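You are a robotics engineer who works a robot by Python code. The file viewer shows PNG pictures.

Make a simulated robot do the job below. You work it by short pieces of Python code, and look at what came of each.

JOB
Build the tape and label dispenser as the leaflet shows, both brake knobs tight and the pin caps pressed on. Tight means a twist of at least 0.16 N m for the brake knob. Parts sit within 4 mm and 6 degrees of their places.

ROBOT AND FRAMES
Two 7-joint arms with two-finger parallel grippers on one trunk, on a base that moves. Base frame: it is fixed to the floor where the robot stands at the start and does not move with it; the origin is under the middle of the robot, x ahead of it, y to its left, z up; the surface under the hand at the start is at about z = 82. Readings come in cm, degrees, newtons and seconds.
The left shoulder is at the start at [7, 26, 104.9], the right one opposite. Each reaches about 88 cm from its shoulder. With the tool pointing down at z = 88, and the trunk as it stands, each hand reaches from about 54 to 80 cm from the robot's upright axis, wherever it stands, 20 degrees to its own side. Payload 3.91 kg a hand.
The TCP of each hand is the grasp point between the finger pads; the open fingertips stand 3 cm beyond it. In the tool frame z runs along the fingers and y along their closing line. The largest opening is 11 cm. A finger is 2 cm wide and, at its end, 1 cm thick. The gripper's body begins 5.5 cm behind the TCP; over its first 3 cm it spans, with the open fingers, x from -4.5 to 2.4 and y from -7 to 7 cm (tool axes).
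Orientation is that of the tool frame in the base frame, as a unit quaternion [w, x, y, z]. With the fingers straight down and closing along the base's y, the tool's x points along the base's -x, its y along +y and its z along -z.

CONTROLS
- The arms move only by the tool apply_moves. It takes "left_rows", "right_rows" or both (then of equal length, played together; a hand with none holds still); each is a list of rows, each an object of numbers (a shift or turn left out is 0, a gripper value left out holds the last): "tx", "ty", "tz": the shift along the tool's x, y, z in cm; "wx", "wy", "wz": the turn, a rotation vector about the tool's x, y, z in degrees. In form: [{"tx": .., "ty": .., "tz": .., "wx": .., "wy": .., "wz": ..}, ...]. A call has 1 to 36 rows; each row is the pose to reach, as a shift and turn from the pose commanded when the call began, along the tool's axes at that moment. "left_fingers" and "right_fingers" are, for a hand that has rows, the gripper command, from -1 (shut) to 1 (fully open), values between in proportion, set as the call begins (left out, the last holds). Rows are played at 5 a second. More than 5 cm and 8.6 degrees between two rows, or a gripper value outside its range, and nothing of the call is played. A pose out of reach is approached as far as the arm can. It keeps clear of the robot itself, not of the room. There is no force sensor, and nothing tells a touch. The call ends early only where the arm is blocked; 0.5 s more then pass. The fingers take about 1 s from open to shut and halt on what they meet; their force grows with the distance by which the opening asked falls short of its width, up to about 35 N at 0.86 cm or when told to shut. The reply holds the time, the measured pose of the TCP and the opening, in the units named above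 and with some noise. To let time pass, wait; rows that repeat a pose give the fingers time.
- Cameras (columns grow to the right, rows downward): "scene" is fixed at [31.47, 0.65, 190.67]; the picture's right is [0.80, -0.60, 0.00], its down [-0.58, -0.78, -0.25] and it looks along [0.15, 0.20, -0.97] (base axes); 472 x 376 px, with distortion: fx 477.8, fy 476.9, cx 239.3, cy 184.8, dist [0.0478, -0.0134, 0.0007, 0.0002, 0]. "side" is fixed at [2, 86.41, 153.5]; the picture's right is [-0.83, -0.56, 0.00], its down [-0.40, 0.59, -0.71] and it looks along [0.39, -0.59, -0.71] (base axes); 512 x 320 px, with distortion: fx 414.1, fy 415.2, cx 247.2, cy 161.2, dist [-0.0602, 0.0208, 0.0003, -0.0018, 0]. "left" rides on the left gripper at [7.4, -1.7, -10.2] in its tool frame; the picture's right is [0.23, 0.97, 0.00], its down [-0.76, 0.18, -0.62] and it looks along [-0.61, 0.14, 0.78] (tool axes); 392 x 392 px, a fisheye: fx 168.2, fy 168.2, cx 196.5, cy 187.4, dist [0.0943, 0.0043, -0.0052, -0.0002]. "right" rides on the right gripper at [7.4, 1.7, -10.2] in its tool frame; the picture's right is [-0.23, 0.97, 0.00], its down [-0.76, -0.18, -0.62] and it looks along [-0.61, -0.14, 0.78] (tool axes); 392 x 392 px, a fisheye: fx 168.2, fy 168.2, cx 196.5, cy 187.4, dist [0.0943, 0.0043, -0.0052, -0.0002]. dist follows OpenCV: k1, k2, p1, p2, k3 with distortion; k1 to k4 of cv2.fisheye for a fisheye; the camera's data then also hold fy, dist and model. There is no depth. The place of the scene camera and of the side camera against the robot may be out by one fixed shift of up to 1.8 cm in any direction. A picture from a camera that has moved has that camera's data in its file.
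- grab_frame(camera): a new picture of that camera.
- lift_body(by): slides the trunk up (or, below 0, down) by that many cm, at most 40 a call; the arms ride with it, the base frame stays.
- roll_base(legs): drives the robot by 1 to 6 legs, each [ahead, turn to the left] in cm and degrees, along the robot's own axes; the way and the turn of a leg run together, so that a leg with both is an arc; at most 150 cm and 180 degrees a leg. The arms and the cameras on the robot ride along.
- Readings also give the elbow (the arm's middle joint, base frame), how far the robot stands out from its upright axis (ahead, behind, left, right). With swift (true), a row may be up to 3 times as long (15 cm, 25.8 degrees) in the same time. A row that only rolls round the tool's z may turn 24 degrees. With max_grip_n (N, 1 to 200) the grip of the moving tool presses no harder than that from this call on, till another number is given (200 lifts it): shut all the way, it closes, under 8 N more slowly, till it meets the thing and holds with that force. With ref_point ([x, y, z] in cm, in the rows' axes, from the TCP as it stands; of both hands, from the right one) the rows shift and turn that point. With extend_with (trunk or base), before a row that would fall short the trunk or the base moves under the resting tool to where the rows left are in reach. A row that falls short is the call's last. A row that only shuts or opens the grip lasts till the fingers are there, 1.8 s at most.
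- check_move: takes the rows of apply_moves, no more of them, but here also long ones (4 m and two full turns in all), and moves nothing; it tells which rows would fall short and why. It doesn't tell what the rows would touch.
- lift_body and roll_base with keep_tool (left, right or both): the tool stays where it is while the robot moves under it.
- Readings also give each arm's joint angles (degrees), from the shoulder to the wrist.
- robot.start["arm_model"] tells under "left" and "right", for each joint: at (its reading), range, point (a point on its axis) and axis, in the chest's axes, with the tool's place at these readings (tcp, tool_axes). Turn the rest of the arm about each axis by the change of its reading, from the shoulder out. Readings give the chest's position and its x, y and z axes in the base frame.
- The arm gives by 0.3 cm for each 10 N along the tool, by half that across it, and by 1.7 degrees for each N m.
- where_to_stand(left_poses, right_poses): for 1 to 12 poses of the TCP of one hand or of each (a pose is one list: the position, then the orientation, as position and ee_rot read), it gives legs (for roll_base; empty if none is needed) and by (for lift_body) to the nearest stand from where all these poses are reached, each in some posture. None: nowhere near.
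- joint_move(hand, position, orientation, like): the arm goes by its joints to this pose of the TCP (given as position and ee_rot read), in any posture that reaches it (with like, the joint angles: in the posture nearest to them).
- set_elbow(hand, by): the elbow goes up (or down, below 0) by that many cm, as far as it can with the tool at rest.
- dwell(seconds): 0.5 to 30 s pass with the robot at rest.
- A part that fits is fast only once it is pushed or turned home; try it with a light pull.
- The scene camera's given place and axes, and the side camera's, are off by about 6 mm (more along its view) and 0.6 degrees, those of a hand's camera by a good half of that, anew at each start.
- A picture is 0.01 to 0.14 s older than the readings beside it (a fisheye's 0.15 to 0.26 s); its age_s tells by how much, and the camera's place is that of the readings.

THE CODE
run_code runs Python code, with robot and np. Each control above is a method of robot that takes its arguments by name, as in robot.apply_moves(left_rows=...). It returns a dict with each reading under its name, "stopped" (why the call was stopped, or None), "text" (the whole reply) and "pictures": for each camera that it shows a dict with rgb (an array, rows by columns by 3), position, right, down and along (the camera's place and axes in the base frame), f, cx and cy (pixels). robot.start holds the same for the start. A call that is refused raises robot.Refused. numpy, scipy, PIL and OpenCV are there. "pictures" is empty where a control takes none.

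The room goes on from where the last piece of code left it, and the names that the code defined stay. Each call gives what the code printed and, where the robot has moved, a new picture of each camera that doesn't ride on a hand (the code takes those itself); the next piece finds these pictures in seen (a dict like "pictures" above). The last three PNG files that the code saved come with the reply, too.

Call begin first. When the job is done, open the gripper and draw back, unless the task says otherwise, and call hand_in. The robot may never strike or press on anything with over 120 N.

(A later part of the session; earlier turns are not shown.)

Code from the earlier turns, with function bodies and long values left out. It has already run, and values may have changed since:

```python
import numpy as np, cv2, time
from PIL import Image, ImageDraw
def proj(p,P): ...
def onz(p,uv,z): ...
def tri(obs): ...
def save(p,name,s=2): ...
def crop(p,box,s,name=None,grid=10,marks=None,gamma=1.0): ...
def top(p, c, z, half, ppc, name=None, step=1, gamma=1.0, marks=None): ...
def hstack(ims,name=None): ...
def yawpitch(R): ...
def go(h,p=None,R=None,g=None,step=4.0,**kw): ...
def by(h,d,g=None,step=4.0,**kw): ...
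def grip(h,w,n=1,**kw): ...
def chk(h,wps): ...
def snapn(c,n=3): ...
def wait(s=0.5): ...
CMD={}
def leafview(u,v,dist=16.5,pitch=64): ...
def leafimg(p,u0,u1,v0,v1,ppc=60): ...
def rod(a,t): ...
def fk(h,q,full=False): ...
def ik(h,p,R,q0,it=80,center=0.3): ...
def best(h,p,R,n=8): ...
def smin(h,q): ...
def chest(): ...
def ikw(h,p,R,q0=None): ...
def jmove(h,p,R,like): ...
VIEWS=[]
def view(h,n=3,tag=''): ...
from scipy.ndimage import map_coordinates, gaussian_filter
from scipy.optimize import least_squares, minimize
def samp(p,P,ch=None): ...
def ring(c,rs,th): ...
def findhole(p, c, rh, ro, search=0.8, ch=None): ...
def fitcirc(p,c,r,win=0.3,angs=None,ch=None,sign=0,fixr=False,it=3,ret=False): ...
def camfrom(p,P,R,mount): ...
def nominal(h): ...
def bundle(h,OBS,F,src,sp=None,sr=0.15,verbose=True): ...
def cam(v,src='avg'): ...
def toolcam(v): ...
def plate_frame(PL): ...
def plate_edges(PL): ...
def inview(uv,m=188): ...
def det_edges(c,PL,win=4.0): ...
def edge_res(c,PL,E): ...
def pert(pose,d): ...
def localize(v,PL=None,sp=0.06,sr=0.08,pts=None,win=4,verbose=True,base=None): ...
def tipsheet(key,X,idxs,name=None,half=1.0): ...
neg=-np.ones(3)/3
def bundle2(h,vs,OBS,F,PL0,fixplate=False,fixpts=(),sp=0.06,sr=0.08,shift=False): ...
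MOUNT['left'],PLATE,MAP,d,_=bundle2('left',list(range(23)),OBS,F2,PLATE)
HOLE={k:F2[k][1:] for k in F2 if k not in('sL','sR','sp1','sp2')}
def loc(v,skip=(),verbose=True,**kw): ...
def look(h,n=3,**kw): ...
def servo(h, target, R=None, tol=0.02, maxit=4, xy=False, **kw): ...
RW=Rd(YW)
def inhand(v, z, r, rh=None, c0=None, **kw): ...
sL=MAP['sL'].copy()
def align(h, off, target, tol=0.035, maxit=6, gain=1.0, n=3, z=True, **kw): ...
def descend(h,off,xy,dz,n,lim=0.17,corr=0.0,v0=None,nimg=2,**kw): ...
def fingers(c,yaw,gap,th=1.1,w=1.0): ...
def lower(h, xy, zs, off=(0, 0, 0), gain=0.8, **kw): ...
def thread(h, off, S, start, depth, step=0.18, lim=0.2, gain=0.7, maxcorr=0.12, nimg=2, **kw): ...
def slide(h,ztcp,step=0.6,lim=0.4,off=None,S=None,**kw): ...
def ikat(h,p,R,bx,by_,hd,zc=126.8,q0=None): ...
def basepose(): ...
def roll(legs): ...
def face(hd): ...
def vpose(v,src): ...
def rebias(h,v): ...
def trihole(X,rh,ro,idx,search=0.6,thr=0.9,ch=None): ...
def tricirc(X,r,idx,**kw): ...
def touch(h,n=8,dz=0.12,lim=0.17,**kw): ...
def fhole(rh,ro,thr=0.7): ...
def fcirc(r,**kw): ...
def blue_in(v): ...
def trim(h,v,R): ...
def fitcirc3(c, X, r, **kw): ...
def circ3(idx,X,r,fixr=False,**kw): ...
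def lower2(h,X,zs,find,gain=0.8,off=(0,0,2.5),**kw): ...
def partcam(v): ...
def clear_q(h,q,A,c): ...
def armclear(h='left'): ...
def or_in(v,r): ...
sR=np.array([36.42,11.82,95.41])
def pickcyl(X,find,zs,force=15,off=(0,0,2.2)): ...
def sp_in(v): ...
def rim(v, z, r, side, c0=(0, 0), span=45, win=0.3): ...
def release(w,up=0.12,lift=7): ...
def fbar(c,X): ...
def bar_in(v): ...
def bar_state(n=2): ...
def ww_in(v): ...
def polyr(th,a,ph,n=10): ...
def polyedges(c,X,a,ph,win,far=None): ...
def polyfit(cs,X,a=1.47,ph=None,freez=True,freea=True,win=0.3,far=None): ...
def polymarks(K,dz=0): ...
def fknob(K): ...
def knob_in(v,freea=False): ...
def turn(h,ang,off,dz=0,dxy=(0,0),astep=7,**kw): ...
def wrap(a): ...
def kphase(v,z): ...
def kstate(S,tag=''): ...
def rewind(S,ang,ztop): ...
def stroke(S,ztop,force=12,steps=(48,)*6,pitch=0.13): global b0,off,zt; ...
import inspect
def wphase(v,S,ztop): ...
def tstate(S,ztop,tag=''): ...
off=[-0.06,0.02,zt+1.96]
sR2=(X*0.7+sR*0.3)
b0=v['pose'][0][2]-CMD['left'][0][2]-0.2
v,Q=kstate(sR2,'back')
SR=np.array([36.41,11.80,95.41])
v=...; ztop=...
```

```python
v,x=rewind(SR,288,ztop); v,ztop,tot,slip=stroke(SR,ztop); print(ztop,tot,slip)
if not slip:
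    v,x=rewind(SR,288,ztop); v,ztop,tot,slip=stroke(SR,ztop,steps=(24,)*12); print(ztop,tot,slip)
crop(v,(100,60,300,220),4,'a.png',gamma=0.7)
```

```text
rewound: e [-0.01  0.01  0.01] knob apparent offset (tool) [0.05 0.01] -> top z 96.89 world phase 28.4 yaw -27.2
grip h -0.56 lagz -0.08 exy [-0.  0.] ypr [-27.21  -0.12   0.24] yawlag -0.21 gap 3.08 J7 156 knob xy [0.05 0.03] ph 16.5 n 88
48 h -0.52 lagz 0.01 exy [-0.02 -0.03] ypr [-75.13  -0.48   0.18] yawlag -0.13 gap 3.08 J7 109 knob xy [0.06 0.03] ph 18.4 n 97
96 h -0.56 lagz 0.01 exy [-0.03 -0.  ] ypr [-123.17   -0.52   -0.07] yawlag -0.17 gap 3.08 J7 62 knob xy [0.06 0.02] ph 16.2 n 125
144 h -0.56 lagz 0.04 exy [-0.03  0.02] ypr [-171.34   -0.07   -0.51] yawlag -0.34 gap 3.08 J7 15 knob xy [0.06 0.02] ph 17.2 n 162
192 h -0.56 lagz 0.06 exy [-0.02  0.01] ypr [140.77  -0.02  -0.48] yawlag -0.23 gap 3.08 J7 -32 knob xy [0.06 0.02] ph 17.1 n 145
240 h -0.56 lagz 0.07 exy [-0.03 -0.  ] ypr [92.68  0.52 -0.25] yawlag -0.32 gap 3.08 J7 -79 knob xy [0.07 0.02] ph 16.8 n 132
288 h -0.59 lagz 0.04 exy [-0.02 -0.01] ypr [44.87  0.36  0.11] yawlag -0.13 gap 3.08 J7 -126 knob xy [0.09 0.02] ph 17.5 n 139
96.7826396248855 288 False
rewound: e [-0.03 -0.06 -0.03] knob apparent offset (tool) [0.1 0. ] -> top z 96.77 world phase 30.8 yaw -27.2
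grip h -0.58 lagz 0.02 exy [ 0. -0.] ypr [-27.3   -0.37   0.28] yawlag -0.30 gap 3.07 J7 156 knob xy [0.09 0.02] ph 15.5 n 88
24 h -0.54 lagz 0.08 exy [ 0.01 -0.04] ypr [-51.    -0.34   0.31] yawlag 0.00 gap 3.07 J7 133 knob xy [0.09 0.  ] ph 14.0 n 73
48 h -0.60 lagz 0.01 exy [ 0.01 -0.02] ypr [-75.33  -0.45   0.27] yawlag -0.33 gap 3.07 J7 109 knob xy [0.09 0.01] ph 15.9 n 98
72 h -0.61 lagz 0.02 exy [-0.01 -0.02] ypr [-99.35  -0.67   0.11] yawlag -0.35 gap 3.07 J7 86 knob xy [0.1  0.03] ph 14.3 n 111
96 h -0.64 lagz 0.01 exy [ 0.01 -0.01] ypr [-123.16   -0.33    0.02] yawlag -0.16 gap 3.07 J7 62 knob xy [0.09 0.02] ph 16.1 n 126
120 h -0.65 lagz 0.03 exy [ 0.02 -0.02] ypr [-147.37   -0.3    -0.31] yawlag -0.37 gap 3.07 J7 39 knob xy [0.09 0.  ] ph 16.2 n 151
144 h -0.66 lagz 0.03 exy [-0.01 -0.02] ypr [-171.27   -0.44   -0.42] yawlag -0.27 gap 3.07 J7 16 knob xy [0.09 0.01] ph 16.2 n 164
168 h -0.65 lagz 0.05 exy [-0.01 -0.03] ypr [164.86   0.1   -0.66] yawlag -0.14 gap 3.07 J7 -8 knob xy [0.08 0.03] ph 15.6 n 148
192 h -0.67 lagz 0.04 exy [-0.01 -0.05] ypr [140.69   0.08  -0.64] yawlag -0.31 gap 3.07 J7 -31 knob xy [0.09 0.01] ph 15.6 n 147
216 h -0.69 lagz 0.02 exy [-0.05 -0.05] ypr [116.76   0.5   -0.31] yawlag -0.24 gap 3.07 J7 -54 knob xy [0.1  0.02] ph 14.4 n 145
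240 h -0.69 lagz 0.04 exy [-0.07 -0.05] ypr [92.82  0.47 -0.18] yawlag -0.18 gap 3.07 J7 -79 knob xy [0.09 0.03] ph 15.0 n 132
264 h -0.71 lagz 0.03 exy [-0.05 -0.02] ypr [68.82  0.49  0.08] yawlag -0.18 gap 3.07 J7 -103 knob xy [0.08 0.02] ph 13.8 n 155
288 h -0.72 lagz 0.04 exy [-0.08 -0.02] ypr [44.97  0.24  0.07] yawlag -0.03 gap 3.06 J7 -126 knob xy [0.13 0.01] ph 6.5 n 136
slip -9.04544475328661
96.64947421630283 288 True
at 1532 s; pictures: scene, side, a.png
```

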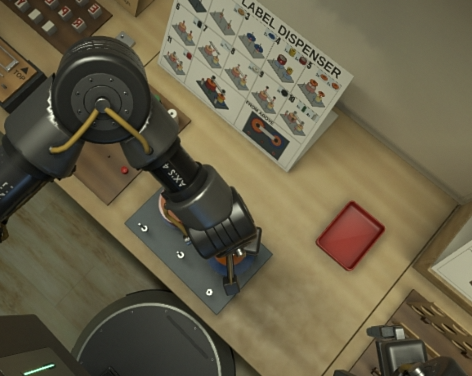

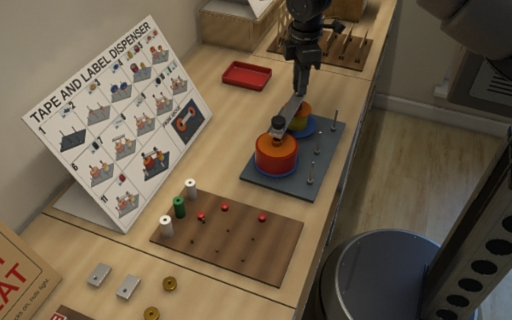

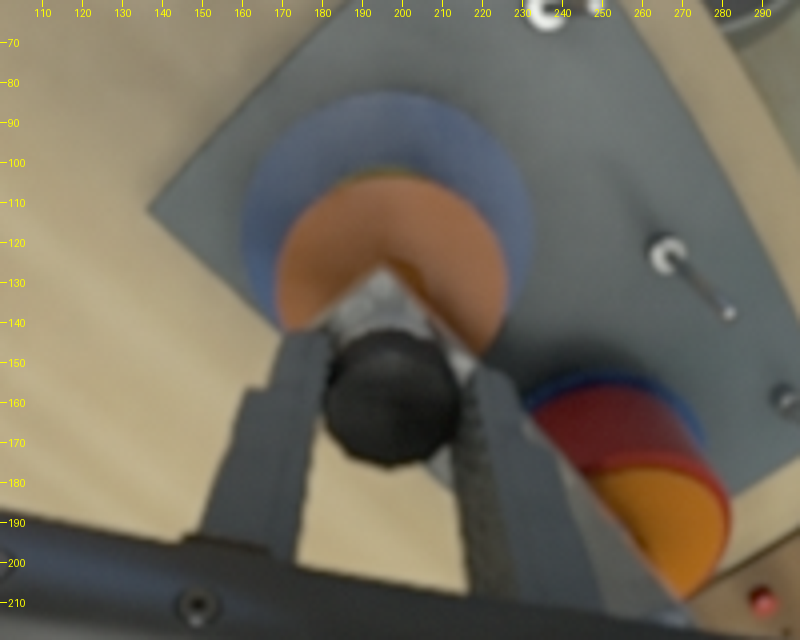

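```python
v,x=rewind(SR,168,ztop)
for a in (-4,-4):
    turn('left',a,[0,0,0]); v=tstate(SR,ztop,'free')
grip('left',0,max_grip_n=17,quiet=True); v=look('left',2,verbose=False); P,R=v['pose']; zt=P[2]-ztop
off=list(R.T@(np.array([SR[0],SR[1],ztop-1.96])-P)); print(off)
v=tstate(SR,ztop,'grip')
for a in (2,2,4,5,5,4,4,4):
    turn('left',-a,off); v=tstate(SR,ztop,str(a))
crop(v,(150,110,250,190),8,'a.png',gamma=0.6)
```

```text
rewound: e [ 0.05  0.06 -0.01] knob apparent offset (tool) [0.08 0.01] -> top z 96.67 world phase 2.0 yaw -147.1
free cmd -151.00 meas-cmd -0.40 vis-meas -0.01 wphase 34.9 exy [ 0.   -0.01] gap 4.45 J7 32.70
free cmd -155.00 meas-cmd -0.29 vis-meas -0.02 wphase 1.8 exy [ 0.05 -0.07] gap 4.45 J7 28.90
[np.float64(-0.010416700390801663), np.float64(0.00339406631977609), np.float64(3.7300167181672137)]
grip cmd -155.00 meas-cmd -0.29 vis-meas 0.00 wphase 1.2 exy [ 0. -0.] gap 3.05 J7 29.00
2 cmd -157.00 meas-cmd 0.43 vis-meas -0.02 wphase 34.8 exy [0.01 0.01] gap 3.05 J7 27.70
2 cmd -159.00 meas-cmd 0.32 vis-meas 0.06 wphase 32.3 exy [ 0.01 -0.01] gap 3.05 J7 25.70
4 cmd -163.00 meas-cmd 0.38 vis-meas -0.05 wphase 29.2 exy [ 0.01 -0.01] gap 3.05 J7 21.70
5 cmd -168.00 meas-cmd 0.29 vis-meas 0.01 wphase 25.7 exy [-0.01  0.  ] gap 3.05 J7 16.70
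5 cmd -173.00 meas-cmd 0.22 vis-meas -0.04 wphase 23.6 exy [0.01 0.  ] gap 3.05 J7 11.80
4 cmd -177.00 meas-cmd 0.32 vis-meas -0.03 wphase 25.3 exy [-0.   -0.01] gap 3.04 J7 7.90
4 cmd 179.00 meas-cmd 0.43 vis-meas -0.06 wphase 23.1 exy [ 0.03 -0.02] gap 3.04 J7 4.20
4 cmd 175.00 meas-cmd 0.41 vis-meas -0.04 wphase 25.3 exy [ 0.07 -0.02] gap 3.06 J7 0.30
at 1556 s; pictures: scene, side, a.png
```

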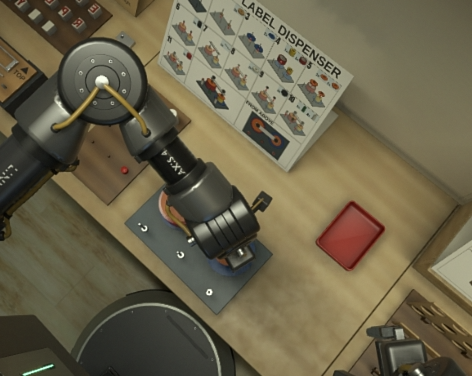

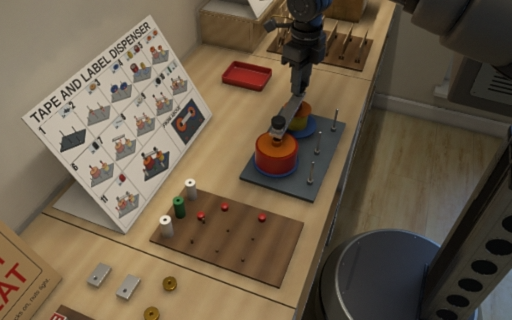

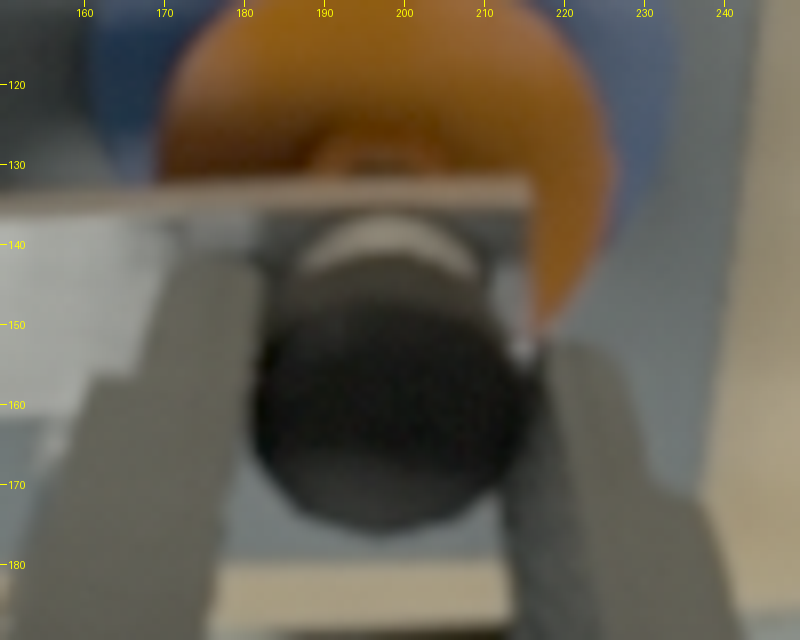

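```python
grip('left',4.5,max_grip_n=200,quiet=True); wait(0.5); v=tstate(SR,ztop,'open')
by('left',[0,0,3],step=1,quiet=True); by('left',[0,0,2.5],step=2,quiet=True)
turn('left',105,[0,0,0],astep=8); print(CMD['left'][0],yawpitch(CMD['left'][1]))
PINS=np.array([[24.4,27.3,90.6],[27.2,17.6,90.6],[27.6,7.4,90.6]])
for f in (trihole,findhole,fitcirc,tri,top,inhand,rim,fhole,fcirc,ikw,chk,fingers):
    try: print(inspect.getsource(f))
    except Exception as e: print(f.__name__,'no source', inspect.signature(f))
```

```text
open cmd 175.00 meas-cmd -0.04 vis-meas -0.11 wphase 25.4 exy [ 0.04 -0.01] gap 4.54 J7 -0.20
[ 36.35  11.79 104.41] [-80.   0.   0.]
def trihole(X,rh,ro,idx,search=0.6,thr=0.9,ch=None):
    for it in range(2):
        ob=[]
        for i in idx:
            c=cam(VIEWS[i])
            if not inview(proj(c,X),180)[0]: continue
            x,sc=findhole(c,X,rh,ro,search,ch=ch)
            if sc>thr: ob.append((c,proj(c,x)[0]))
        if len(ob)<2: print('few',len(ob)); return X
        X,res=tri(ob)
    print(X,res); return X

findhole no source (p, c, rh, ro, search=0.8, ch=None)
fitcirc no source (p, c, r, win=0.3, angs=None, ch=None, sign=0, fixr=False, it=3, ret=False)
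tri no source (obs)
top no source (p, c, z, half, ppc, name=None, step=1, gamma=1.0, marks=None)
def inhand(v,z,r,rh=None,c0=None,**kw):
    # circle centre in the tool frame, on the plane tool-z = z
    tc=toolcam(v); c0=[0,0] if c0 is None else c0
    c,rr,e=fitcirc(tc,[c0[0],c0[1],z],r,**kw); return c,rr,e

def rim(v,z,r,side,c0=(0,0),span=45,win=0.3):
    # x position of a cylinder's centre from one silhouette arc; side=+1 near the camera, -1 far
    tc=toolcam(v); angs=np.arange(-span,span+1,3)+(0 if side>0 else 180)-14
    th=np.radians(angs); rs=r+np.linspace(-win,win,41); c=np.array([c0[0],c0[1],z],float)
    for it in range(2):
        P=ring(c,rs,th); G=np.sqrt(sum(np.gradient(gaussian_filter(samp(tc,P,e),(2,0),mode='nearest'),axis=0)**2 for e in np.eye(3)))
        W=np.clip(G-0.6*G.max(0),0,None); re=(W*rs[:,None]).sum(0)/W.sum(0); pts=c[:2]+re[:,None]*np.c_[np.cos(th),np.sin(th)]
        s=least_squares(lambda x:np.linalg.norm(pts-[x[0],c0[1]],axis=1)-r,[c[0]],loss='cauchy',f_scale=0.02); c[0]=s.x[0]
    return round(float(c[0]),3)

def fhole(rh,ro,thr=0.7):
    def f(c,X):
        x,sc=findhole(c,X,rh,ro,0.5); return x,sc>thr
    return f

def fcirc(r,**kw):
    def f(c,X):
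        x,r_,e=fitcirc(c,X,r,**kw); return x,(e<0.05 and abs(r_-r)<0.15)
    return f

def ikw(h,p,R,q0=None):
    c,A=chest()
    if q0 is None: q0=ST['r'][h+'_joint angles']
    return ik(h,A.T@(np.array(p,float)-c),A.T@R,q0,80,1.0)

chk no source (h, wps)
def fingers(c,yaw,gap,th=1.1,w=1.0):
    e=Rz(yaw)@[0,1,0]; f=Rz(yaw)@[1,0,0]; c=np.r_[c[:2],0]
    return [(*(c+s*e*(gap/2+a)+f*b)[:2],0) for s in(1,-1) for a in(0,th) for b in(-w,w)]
at 1562 s; pictures: scene, side
```

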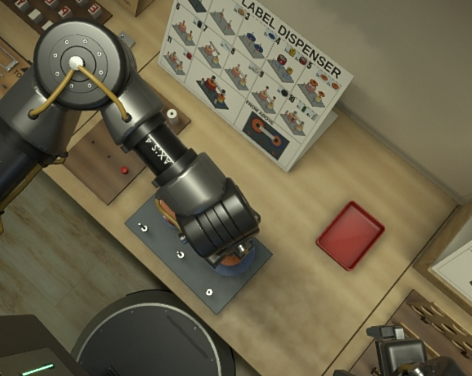

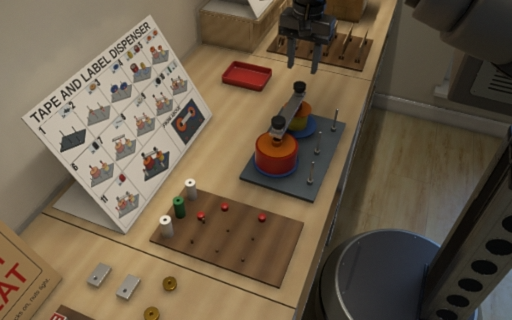

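```python
print(len(VIEWS)); print(neg)
idx=[i for i in range(len(VIEWS)-260,len(VIEWS)) if 'pose' in VIEWS[i] and len(VIEWS[i].get('E',[]))>80]
print(len(idx))
import inspect
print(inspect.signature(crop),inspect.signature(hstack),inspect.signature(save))
for k in range(3):
    ims=[]
    sel=[i for i in idx if inview(proj(cam(VIEWS[i]),PINS[k]),170)[0]]
    sel=sel[::max(1,len(sel)//10)][:10]
    for i in sel:
        c=cam(VIEWS[i]); u,w=proj(c,PINS[k])[0]; u=int(u);w=int(w)
        if u<20 or w<20 or u>370 or w>370: continue
        a=VIEWS[i]['rgb'][w-18:w+18,u-18:u+18]; a=cv2.resize(np.clip(a,0,255).astype(np.uint8),None,fx=6,fy=6,interpolation=cv2.INTER_CUBIC)
        uv=(proj(c,PINS[k])[0]-[u-18,w-18]+0.5)*6; cv2.circle(a,(int(uv[0]),int(uv[1])),2,(0,255,0),-1); cv2.putText(a,str(i),(3,14),0,0.5,(255,255,0)); ims.append(a)
    while len(ims)<10: ims.append(np.zeros_like(ims[0]))
    Image.fromarray(np.vstack([np.hstack(ims[:5]),np.hstack(ims[5:])])).save('abc'[k]+'.png')
```

```text
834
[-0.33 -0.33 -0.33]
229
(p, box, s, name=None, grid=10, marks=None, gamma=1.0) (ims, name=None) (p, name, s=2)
at 1562 s; pictures: a.png, b.png, c.png
```

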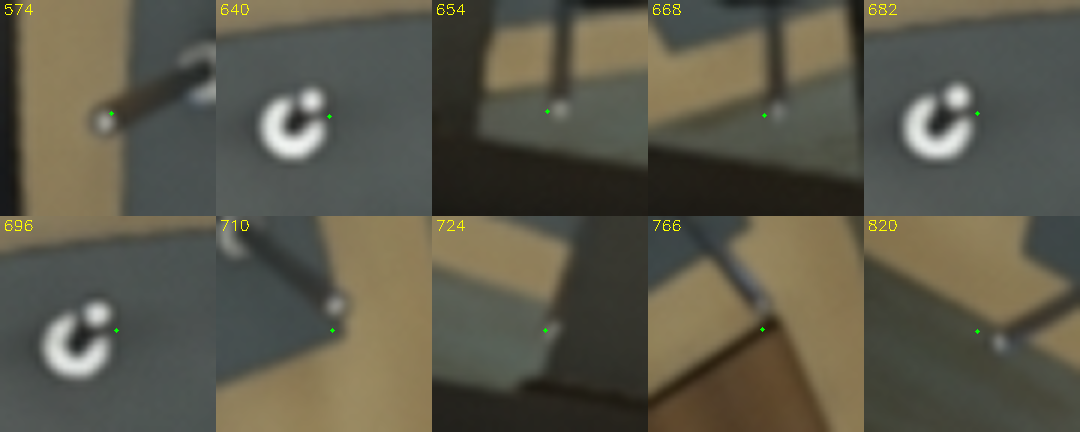

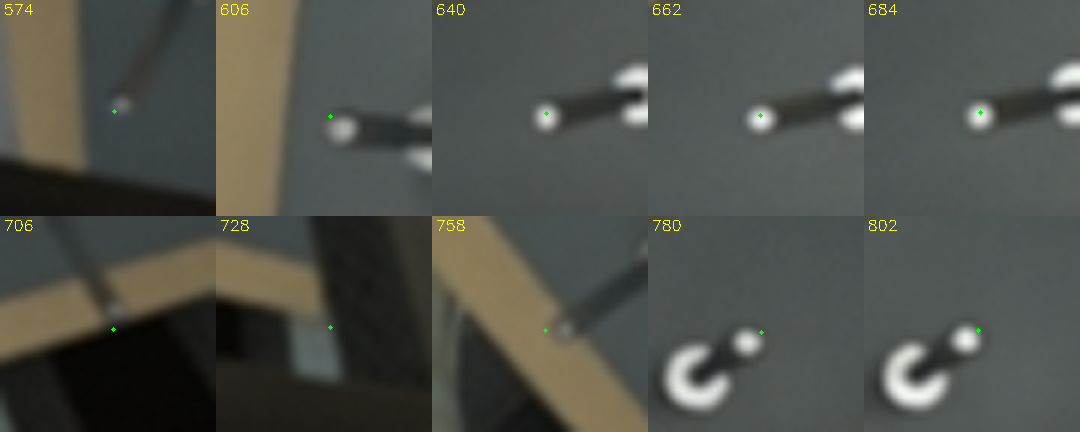

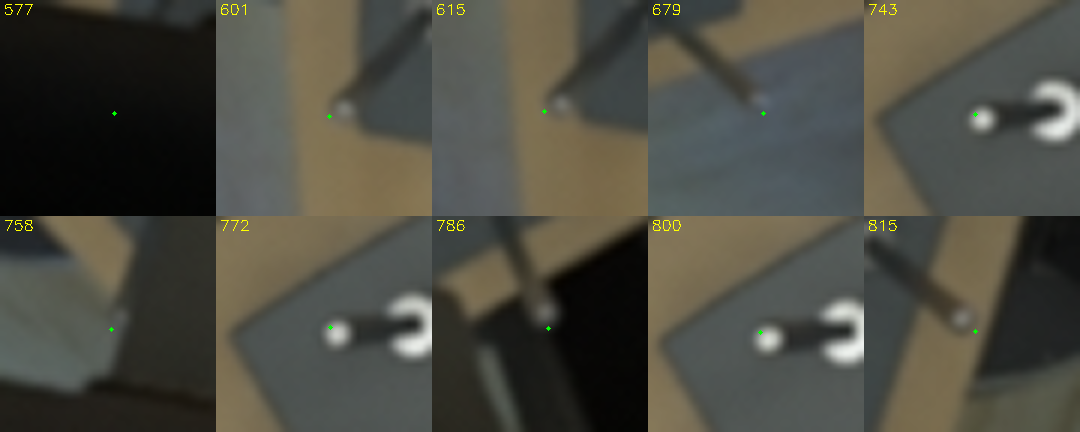

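```python
def robust_tri(ob,X):
    def res(x): return np.concatenate([proj(c,x)[0]-uv for c,uv in ob])
    s=least_squares(res,X,loss='cauchy',f_scale=0.3); r=np.linalg.norm(res(s.x).reshape(-1,2),axis=1); return s.x,r
def spot(c,X,rad=0.7):
    uv=proj(c,X)[0]; d=np.linalg.norm(np.array(c['position'])-X); ppc=168/d
    g=c['rgb'].astype(float).mean(2); u0,w0=int(uv[0]),int(uv[1]); n=14
    if min(u0,w0)<n or max(u0,w0)>391-n: return None,0
    a=cv2.resize(g[w0-n:w0+n+1,u0-n:u0+n+1],None,fx=5,fy=5,interpolation=cv2.INTER_CUBIC); s=0.14*ppc*5
    D=gaussian_filter(a,s)-gaussian_filter(a,1.6*s)
    yy,xx=np.mgrid[:a.shape[0],:a.shape[1]]; U=(xx+0.5)/5-0.5+u0-n; W=(yy+0.5)/5-0.5+w0-n
    D[np.hypot(U-uv[0],W-uv[1])>rad*ppc]=-99; j=np.unravel_index(D.argmax(),D.shape)
    return np.array([U[j],W[j]]),D[j]
CC={i:cam(VIEWS[i]) for i in idx}
PT=PINS.copy()
for k in range(3):
    X=PT[k]
    for rad in (0.5,0.3,0.25):
        ob=[]
        for i in idx:
            c=CC[i]
            if not inview(proj(c,X),172)[0]: continue
            uv,sc=spot(c,X,rad)
            if sc>6: ob.append((c,uv))
        X,r=robust_tri(ob,X); print(k,X,len(ob),np.median(r),(r<0.6).sum())
    PT[k]=X
a=np.radians(PLATE[2]); print((PT[:,:2]-PLATE[:2])@np.array([[np.cos(a),-np.sin(a)],[np.sin(a),np.cos(a)]]))
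print((np.array([sL,sR])[:,:2]-PLATE[:2])@np.array([[np.cos(a),-np.sin(a)],[np.sin(a),np.cos(a)]]))
```

```text
0 [24.1  27.02 90.18] 107 0.1972886887320752 88
0 [24.09 27.01 90.14] 111 0.2170463532085757 93
0 [24.09 27.01 90.14] 109 0.2173110016772766 93
1 [27.29 17.43 90.18] 193 0.26072743459976466 168
1 [27.29 17.43 90.17] 188 0.26558905643884045 166
1 [27.29 17.43 90.17] 184 0.2630134516130234 167
2 [27.72  7.35 90.13] 123 0.25874601453415697 107
2 [27.72  7.35 90.13] 128 0.2680013334408242 118
2 [27.72  7.35 90.13] 128 0.26748185350916676 119
[[-6.6  10.  ]
 [-5.18 -0.  ]
 [-6.57 -9.99]]
[[ 2.79  7.21]
 [ 2.79 -7.16]]
at 1562 s; pictures: none, as the robot has not moved
```

```python
Rp=np.array([[np.cos(a),-np.sin(a)],[np.sin(a),np.cos(a)]])
pL,pM,pR=[np.r_[PLATE[:2]+Rp@q,90.15] for q in ([-6.585,10.0],[-5.18,0],[-6.585,-10.0])]; print(pL,pM,pR)
print(robot.start['arm_model']['left'] if False else [j['range'] for j in robot.start['arm_model']['left']['joints']] if isinstance(robot.start['arm_model']['left'],dict) and 'joints' in robot.start['arm_model']['left'] else robot.start['arm_model']['left'])
for n,P in (('pL',pL),('pM',pM),('pR',pR),('rw2',MAP['rw2'])):
    for z in (90,98,104):
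        print(n,z,ikw('left',[P[0],P[1],z],RW))
print(basepose(),chest()[0])
```

```text
[24.11 27.01 90.15] [27.29 17.43 90.15] [27.71  7.34 90.15]
{'at': [-0.44, 145.53, 13.89, 110.44, -73.08, 54.8, 126.84], 'range': [[-66.0, 170.0], [-23.0, 147.0], [-147.0, 147.0], [2.0, 144.0], [-84.0, 84.0], [-115.0, 115.0], [-172.0, 172.0]], 'point': [[6.99, 18.76, 0.01], [6.99, 26.0, 0.01], [7.06, 32.42, 9.37], [10.24, 46.79, 31.61], [32.39, 39.33, 30.25], [36.19, 44.41, 25.79], [36.19, 44.41, 20.29]], 'axis': [[0.0, -1.0, -0.0002], [1.0, 0.0, -0.0076], [-0.0063, -0.5658, -0.8245], [0.2358, 0.8004, -0.5511], [-0.3453, -0.4611, -0.8174], [-0.8004, 0.5995, -0.0001], [-0.0003, -0.0003, 1.0]], 'slides': [False, False, False, False, False, False, False], 'tcp': [36.2, 44.41, 6.79], 'tool_axes': [[-1.0, -0.0002, -0.0003], [-0.0002, 1.0, 0.0003], [0.0003, 0.0003, -1.0]]}
pL 90 (array([  86.71,   28.96, -118.8 ,  133.16,  -68.79,  -22.49,  101.11]), np.float64(6.892521316914586e-14), np.float64(10.835298727529931))
pL 98 (array([ 101.58,   28.08, -118.99,  141.99,  -67.11,  -11.54,  109.37]), np.float64(6.62145254428993e-14), np.float64(2.012298137643455))
pL 104 (array([ 112.57,   28.98, -116.71,  144.  ,  -65.31,   -1.03,  112.45]), np.float64(2.1041897358436623), np.float64(0.0))
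pM 90 (array([  88.  ,   11.46, -117.46,  124.27,  -67.45,  -16.95,  110.32]), np.float64(3.615667885688456e-14), np.float64(16.546655749792905))
pM 98 (array([ 101.33,   11.13, -115.28,  132.28,  -65.36,   -6.68,  117.63]), np.float64(2.602187593675234e-14), np.float64(11.723160005129103))
pM 104 (array([ 110.95,   12.31, -111.96,  135.72,  -63.57,    2.53,  120.45]), np.float64(3.727959321603627e-14), np.float64(8.28353778725267))
pR 90 (array([  87.65,   -4.51, -115.09,  114.59,  -68.03,  -12.27,  117.66]), np.float64(7.511735403701481e-14), np.float64(15.97091733733528))
pR 98 (array([ 100.88,   -4.58, -111.47,  122.18,  -65.37,   -2.29,  124.63]), np.float64(6.592497592777042e-14), np.float64(18.415002306942252))
pR 104 (array([ 110.32,   -3.27, -107.59,  125.4 ,  -63.26,    6.16,  127.39]), np.float64(1.782759903226845e-14), np.float64(18.600541335298388))
rw2 90 (array([  85.76,   38.5 , -108.68,   79.54,  -68.42,    0.52,   42.11]), np.float64(1.9746770970223567e-14), np.float64(15.578074550603787))
rw2 98 (array([  98.38,   39.46, -114.84,   86.56,  -70.9 ,    7.6 ,   47.39]), np.float64(3.56488303631323e-14), np.float64(13.104878567212282))
rw2 104 (array([ 107.56,   39.07, -118.82,   89.29,  -72.61,   13.76,   49.31]), np.float64(5.631095183202067e-14), np.float64(11.39123914357144))
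(array([-5.7 ,  0.15]), np.float64(9.968150966653425)) [ -5.7    0.15 128.57]
at 1562 s; pictures: none, as the robot has not moved
```

```python
print(HOLE)
face(20)
X=MAP['rw2'].copy()
go('left',[X[0],X[1],104],RW,step=2.5); grip('left',3.6,max_grip_n=200,quiet=True)
go('left',[X[0]-0.0,X[1],95],RW,step=1.5)
v=look('left'); c=cam(v); print(findhole(c,X,*HOLE['rw2'],0.5), fitcirc(c,X,1.1,win=0.25))
crop(v,(80,40,340,240),3.5,'a.png',gamma=0.8,marks=proj(c,np.array([MAP[k] for k in HOLE])))
```

```text
{'rw1': (0.3, 0.85), 'rg': (0.3, 0.85), 'rw2': (0.3, 0.85)}
base [-5.6   0.02] 20.02 [-5.28, 0.01, 20.2] took 1.8
left t=1565 pos [ 33.68  19.06 103.73] err [-0.09  0.24 -0.68] ypr [-70.3   -0.48   0.08] gap 4.54 J [106, 5, -108, 111, -69, 9, 105] stop None
left t=1568 pos [ 44.04  44.86 103.73] err [ 0.17  0.12 -0.27] ypr [-79.86  -0.57  -0.03] gap 4.54 J [107, 21, -124, 76, -66, 22, 45] stop None
left t=1570 pos [44.08 45.03 94.52] err [ 0.21  0.29 -0.48] ypr [-79.86  -0.57  -0.03] gap 3.65 J [96, 20, -124, 71, -62, 15, 43] stop None
pts 3 loc n [9, 36, 31, 0] med|r| 0.06 d [ 0.01 -0.04  0.03 -0.04 -0.01  0.14] tcp [44.05 45.01 94.67] true-cmd [ 0.18  0.27 -0.33]
(array([43.89, 44.73, 87.58]), 0.9720607399940491) (array([43.87, 44.75, 87.58]), np.float64(1.1064645972899811), 0.004466202481181125)
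Traceback (most recent call last):
  File "code129", line 7, in <module>
    crop(v,(80,40,340,240),3.5,'a.png',gamma=0.8,marks=proj(c,np.array([MAP[k] for k in HOLE])))
    ~~~~^^^^^^^^^^^^^^^^^^^^^^^^^^^^^^^^^^^^^^^^^^^^^^^^^^^^^^^^^^^^^^^^^^^^^^^^^^^^^^^^^^^^^^^^
TypeError: 'float' object cannot be interpreted as an integer
at 1571 s; pictures: scene, side
```

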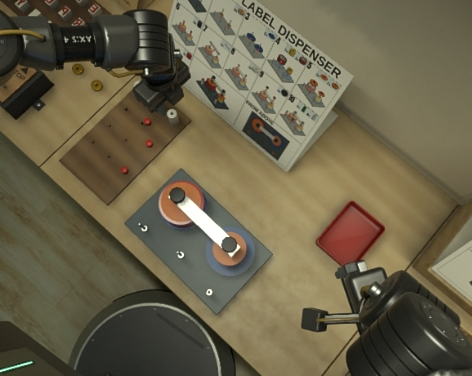

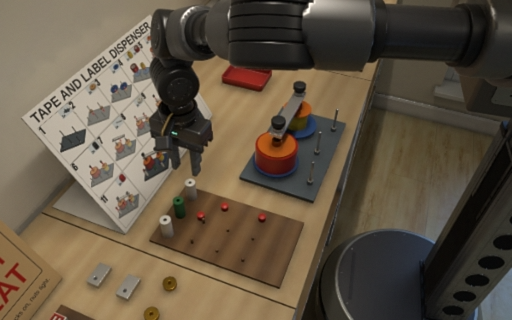

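```python
crop(v,(80,40,340,240),4,'a.png',gamma=0.8,marks=proj(c,np.array([MAP[k] for k in HOLE])))
save(v,'b.png',2)
```

```text
at 1571 s; pictures: a.png, b.png
```

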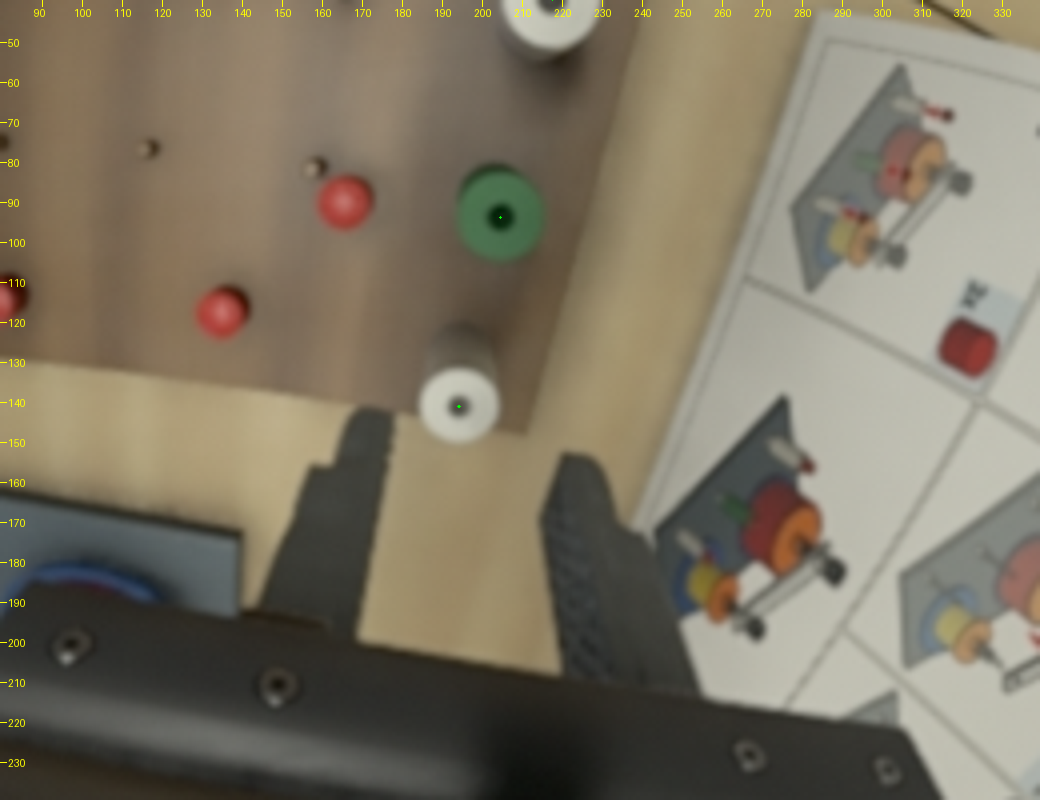

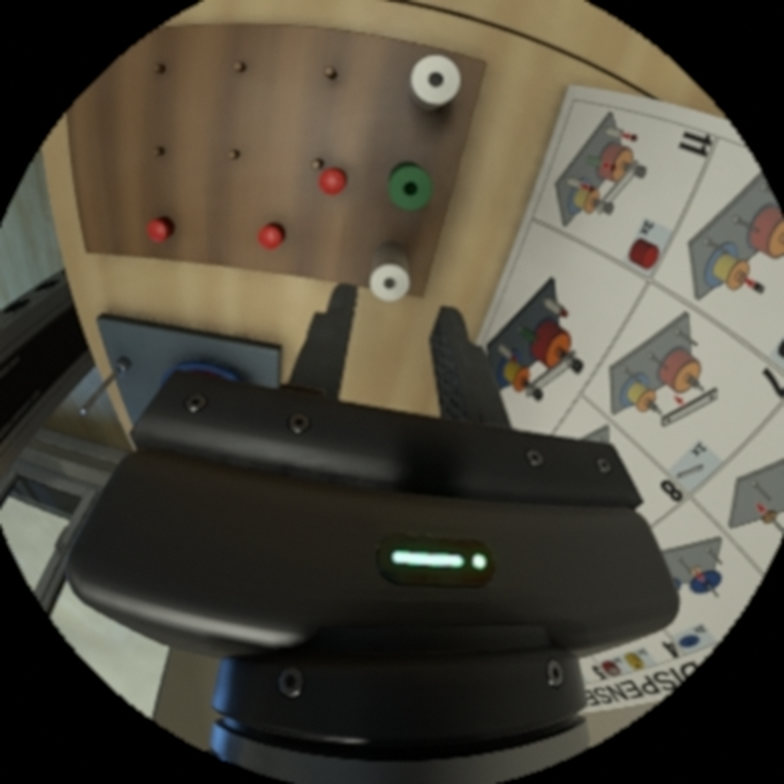

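```python
def pickroller(k):
    global off,zt,axis
    X=MAP[k].copy(); HOLE.pop(k,None)
    v,X=lower2('left',X,[91.6,90.2,89.2,88.5],fhole(0.3,0.85),off=(0,0,1.5))
    grip('left',0,max_grip_n=15); v=look('left'); P,R=v['pose']; zt=P[2]-87.58; axis=R.T@np.array([0,0,-1.])
    print('zt',zt,'axis',axis,'hole',findhole(toolcam(v),np.array([0,0,zt]),0.3,0.85,0.5))
    by('left',[0,0,2.5],step=0.5,quiet=True); by('left',[0,0,4],step=1.5,quiet=True); v=look('left')
    x,sc=findhole(toolcam(v),np.array([0,0,zt]),0.3,0.85,0.5); print('lifted hole',x,sc,'circ',inhand(v,zt,1.1,win=0.2),'gap',v['gap'])
    off=x+4.79*axis; print('off',off)
    print('bottom rim x',rim(v,off[2],1.1,1,c0=(off[0],off[1]),span=30,win=0.3))
    th=np.radians(np.arange(0,360,15)); ringp=np.c_[off[0]+1.1*np.cos(th),off[1]+1.1*np.sin(th),0*th+off[2]]
    crop(v,(160,120,240,190),10,'a.png',gamma=0.8,marks=proj(toolcam(v),np.vstack([ringp,x])))
    return v
v=pickroller('rw2')
```

```text
z 94.69 obj [43.89 44.73 87.58] True exy [-0.15 -0.28] ypr [-79.71  -0.56  -0.1 ] gap 3.65 n 2 76
  z 91.48 obj [43.9  44.76 87.58] True exy [0.07 0.28] ypr [-79.84  -0.59  -0.08] gap 3.65 n 2 31
  z 90.26 obj [43.88 44.74 87.58] False exy [-0.01  0.03] ypr [-79.85  -0.63  -0.05] gap 3.65 n 2 22
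Traceback (most recent call last):
  File "code131", line 14, in <module>
    v=pickroller('rw2')
  File "code131", line 4, in pickroller
    v,X=lower2('left',X,[91.6,90.2,89.2,88.5],fhole(0.3,0.85),off=(0,0,1.5))
        ~~~~~~^^^^^^^^^^^^^^^^^^^^^^^^^^^^^^^^^^^^^^^^^^^^^^^^^^^^^^^^^^^^^^
  File "code57", line 7, in lower2
    if not ok or np.linalg.norm(Xn[:2]-X[:2])>0.45: crop(v,(80,40,320,220),4,'a.png',gamma=0.7); raise RuntimeError('object not where expected')
                                                                                                 ^^^^^^^^^^^^^^^^^^^^^^^^^^^^^^^^^^^^^^^^^^^^^^^
RuntimeError: object not where expected
at 1575 s; pictures: scene, side, a.png
```

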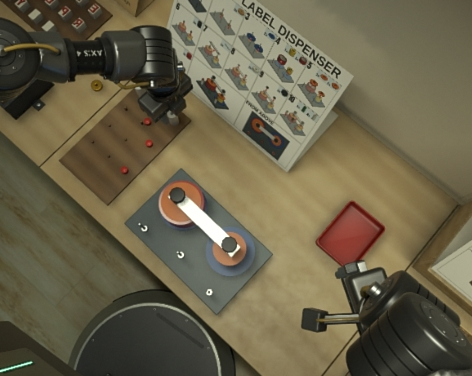

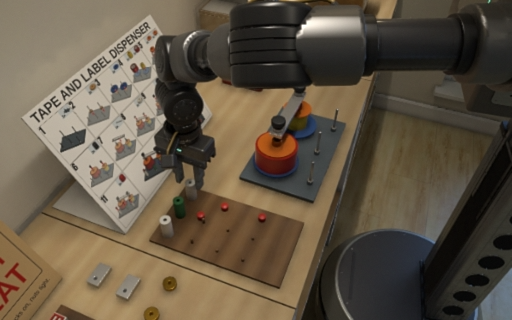

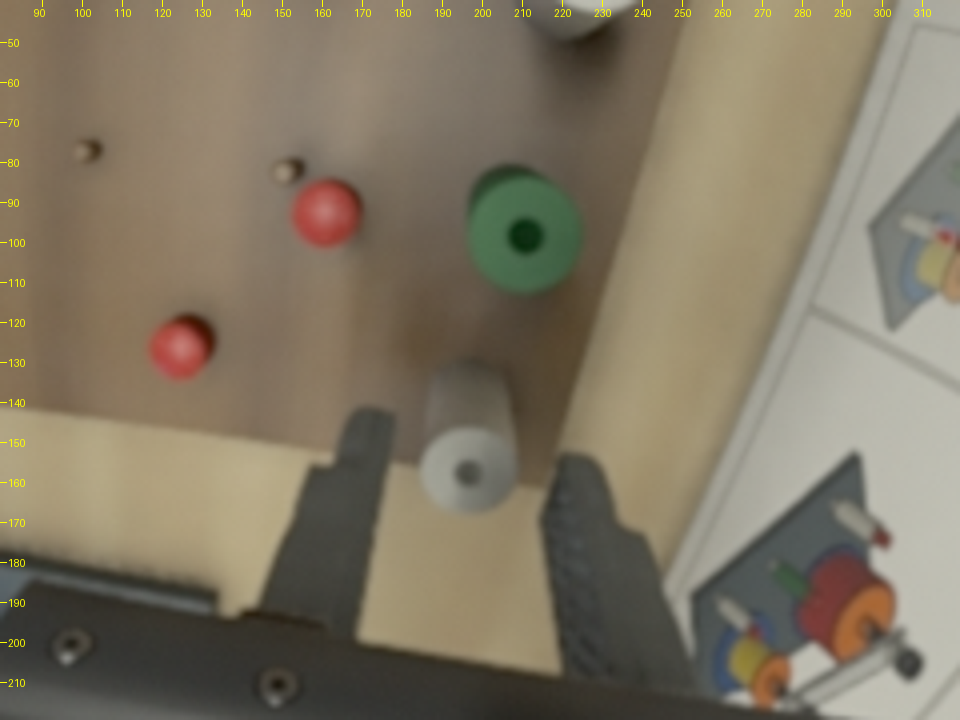

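```python
def pickroller(k,zs=(91.6,90.2,89.2,88.5)):
    global off,zt,axis
    X=MAP[k].copy(); HOLE.pop(k,None)
    v,X=lower2('left',X,zs,fhole(0.32,0.58,0.45),off=(0,0,1.5))
    grip('left',0,max_grip_n=15); v=look('left'); P,R=v['pose']; zt=P[2]-87.58; axis=R.T@np.array([0,0,-1.])
    print('zt',zt,'axis',axis,'hole',findhole(toolcam(v),np.array([0,0,zt]),0.32,0.58,0.5))
    by('left',[0,0,2.5],step=0.5,quiet=True); by('left',[0,0,4],step=1.5,quiet=True); v=look('left')
    x,sc=findhole(toolcam(v),np.array([0,0,zt]),0.32,0.58,0.5); print('lifted hole',x,sc,'circ',inhand(v,zt,1.1,win=0.2),'gap',v['gap'])
    off=x+4.79*axis; print('off',off)
    print('bottom rim x',rim(v,off[2],1.1,1,c0=(off[0],off[1]),span=30,win=0.3))
    th=np.radians(np.arange(0,360,15)); ringp=np.c_[off[0]+1.1*np.cos(th),off[1]+1.1*np.sin(th),0*th+off[2]]
    crop(v,(160,120,240,190),10,'a.png',gamma=0.8,marks=proj(toolcam(v),np.vstack([ringp,x])))
    return v
v=pickroller('rw2',(89.2,88.5))
```

```text
z 90.26 obj [43.9  44.75 87.58] True exy [0.01 0.03] ypr [-79.85  -0.62  -0.05] gap 3.65 n 2 23
  z 89.18 obj [43.87 44.77 87.58] True exy [ 0.01 -0.03] ypr [-79.91  -0.54  -0.04] gap 3.65 n 1 19
  z 88.39 obj [43.83 44.76 87.58] True exy [ 0.01 -0.06] ypr [-79.93  -0.6   -0.07] gap 3.65 n 1 15
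left t=1581 pos [43.82 44.84 88.38] err [-0.    0.11 -0.52] ypr [-79.86  -0.59  -0.19] gap 2.13 J [89, 18, -125, 65, -58, 13, 41] stop None
pts 1 loc n [0, 15, 0, 0] med|r| 0.03 d [ 0.05 -0.04 -0.04  0.01 -0.02  0.  ] tcp [43.84 44.79 88.36] true-cmd [ 0.02  0.06 -0.53]
zt 0.7821719678303793 axis [-0.01  0.    1.  ] hole (array([-0.07, -0.03,  0.78]), 0.5613486170768738)
pts 2 loc n [12, 35, 39, 0] med|r| 0.07 d [-0.01 -0.    0.05 -0.03 -0.03  0.14] tcp [43.86 44.79 95.  ] true-cmd [ 0.04  0.06 -0.39]
lifted hole [-0.06  0.02  0.78] 0.879424512386322 circ (array([-0.01,  0.  ,  0.78]), np.float64(1.1057954230550182), 0.04089273443190222) gap 2.13
off [-0.11  0.03  5.57]
bottom rim x -0.125
at 1584 s; pictures: scene, side, a.png
```

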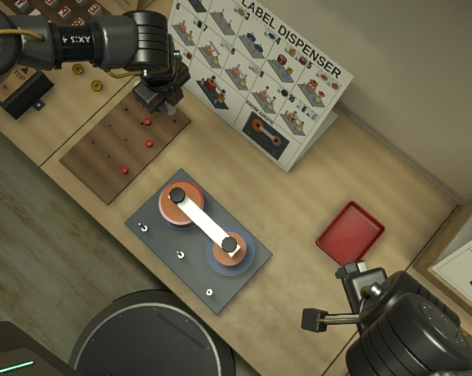

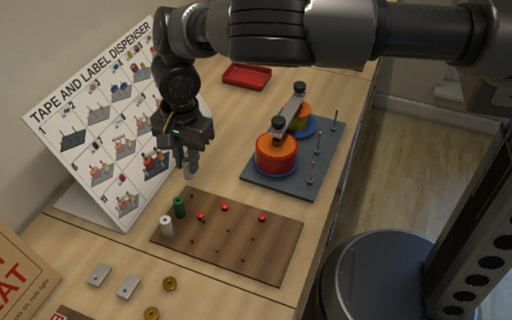

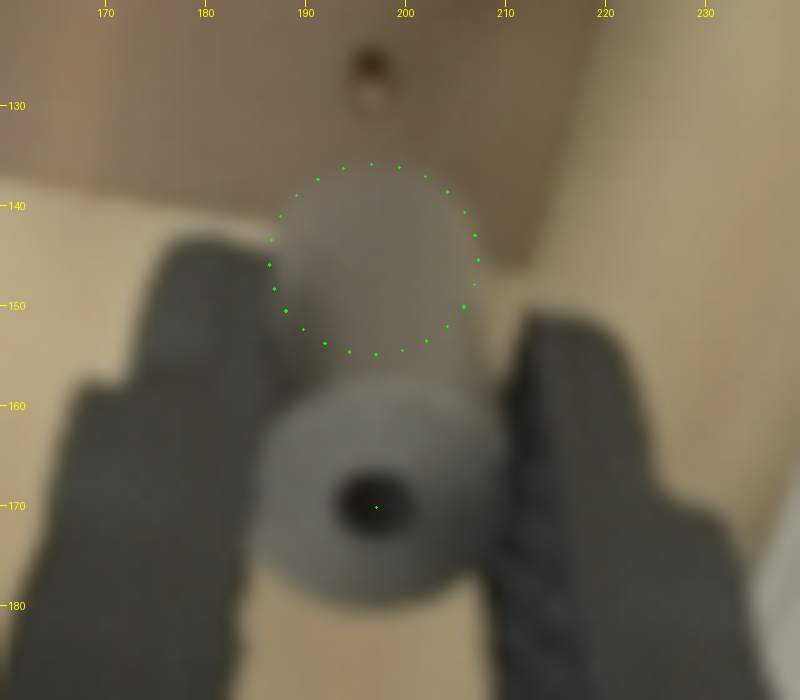

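```python
by('left',[0,0,10.5],step=2.5,quiet=True)
face(12)
def overpin(Pn,ztr=105.5,hh=4.5):
    go('left',[Pn[0],Pn[1],ztr],RW,step=2.2)
    go('left',[Pn[0],Pn[1],Pn[2]+off[2]+hh+0.4],RW,step=1.2); wait(0.5)
    v=look('left',4); c=cam(v); uv,sc=spot(c,Pn,0.4); print('pin seen',onz(c,uv[None],Pn[2])[0]-Pn,sc)
    P,R=v['pose']; print('axis world',R@axis, 'J',v['J'])
    th=np.radians(np.arange(0,360,15)); ringp=np.c_[off[0]+1.1*np.cos(th),off[1]+1.1*np.sin(th),0*th+off[2]]
    crop(v,(160,100,240,190),9,'a.png',gamma=0.8,marks=np.vstack([proj(toolcam(v),ringp),proj(c,Pn)]))
    return v
v=overpin(pR)
```

```text
base [-5.62  0.01] 11.92 [-5.53, 0.05, 11.9] took 1.7
left t=1588 pos [ 49.82  37.42 105.36] err [ 0.09  0.1  -0.54] ypr [-87.89  -0.65  -0.15] gap 2.13 J [108, 21, -122, 76, -70, 22, 44] stop None
left t=1592 pos [ 27.81   7.41 104.48] err [ 0.1   0.07 -1.02] ypr [-80.02  -0.57  -0.03] gap 2.13 J [108, -4, -103, 124, -69, 7, 124] stop None
left t=1594 pos [27.65  7.59 99.86] err [-0.06  0.25 -0.76] ypr [-80.02  -0.5   -0.12] gap 2.13 J [102, -5, -108, 122, -68, 1, 123] stop None
pts 0 loc n [2, 51, 0, 28] med|r| 0.04 d [ 0.05 -0.03 -0.   -0.02 -0.01  0.04] tcp [27.63  7.52 99.89] true-cmd [-0.08  0.18 -0.73]
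pin seen [ 0.02 -0.03  0.  ] 27.128110284705187
axis world [ 0. -0. -1.] J [ 101.7   -5.1 -107.9  121.7  -68.1    0.6  123. ]
at 1595 s; pictures: scene, side, a.png
```

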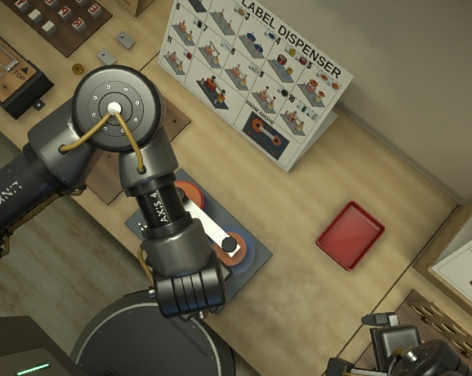

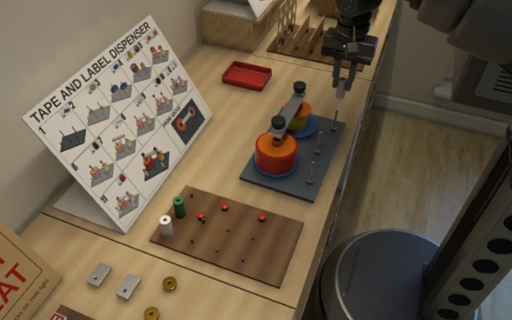

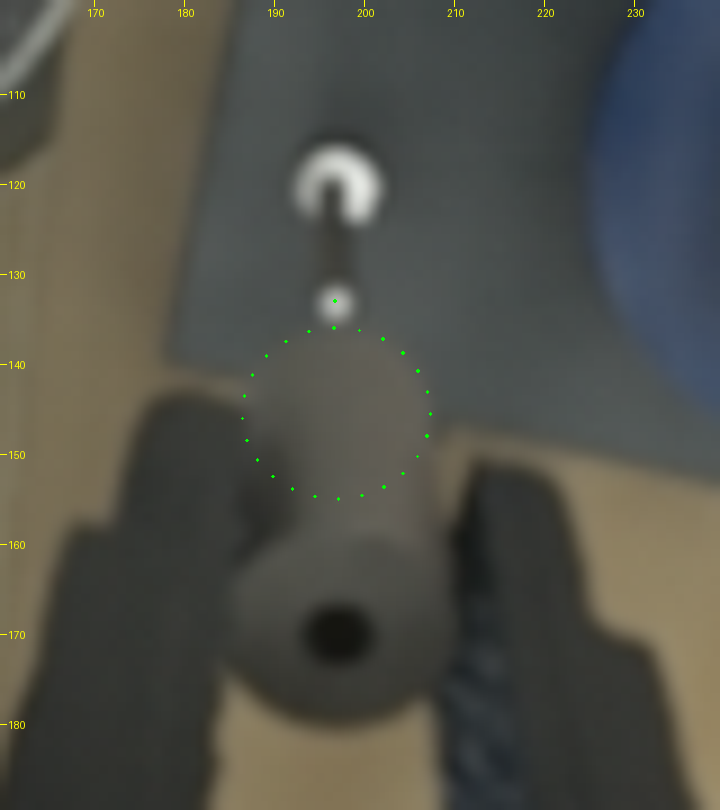

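```python
v,ok=thread('left',off,pR,0.9,1.0,step=0.18,lim=0.2); print(ok)
crop(v,(160,100,240,190),9,'a.png',gamma=0.8)
```

```text
h 0.71 lag 0.00 exy [-0.07 -0.06] ypr [-80.    -0.39  -0.1 ] gap 2.13 n 0 65
  h 0.59 lag 0.06 exy [ 0.04 -0.02] ypr [-80.    -0.42  -0.14] gap 2.13 n 0 65
  h 0.49 lag 0.12 exy [0.1  0.06] ypr [-80.    -0.44  -0.12] gap 2.13 n 0 66
  h 0.32 lag 0.09 exy [ 0.02 -0.01] ypr [-80.02  -0.44  -0.17] gap 2.13 n 0 64
  h 0.02 lag -0.07 exy [-0.02 -0.09] ypr [-79.97  -0.3   -0.15] gap 2.13 n 0 62
  h -0.20 lag -0.07 exy [ 0.03 -0.02] ypr [-80.    -0.35  -0.11] gap 2.13 n 0 62
  h -0.40 lag -0.07 exy [-0.01  0.03] ypr [-79.97  -0.34  -0.09] gap 2.13 n 0 62
  h -0.51 lag -0.00 exy [-0.01  0.03] ypr [-80.    -0.36  -0.09] gap 2.13 n 0 62
  h -0.61 lag 0.07 exy [0.03 0.01] ypr [-79.97  -0.45   0.01] gap 2.13 n 0 61
  h -0.88 lag -0.02 exy [ 0.03 -0.  ] ypr [-79.99  -0.35  -0.02] gap 2.13 n 0 62
  h -0.92 lag 0.06 exy [0.03 0.01] ypr [-80.    -0.35  -0.13] gap 2.13 n 0 61
  h -1.04 lag 0.03 exy [0.01 0.03] ypr [-79.98  -0.35  -0.11] gap 2.13 n 0 61
True
at 1609 s; pictures: scene, side, a.png
```

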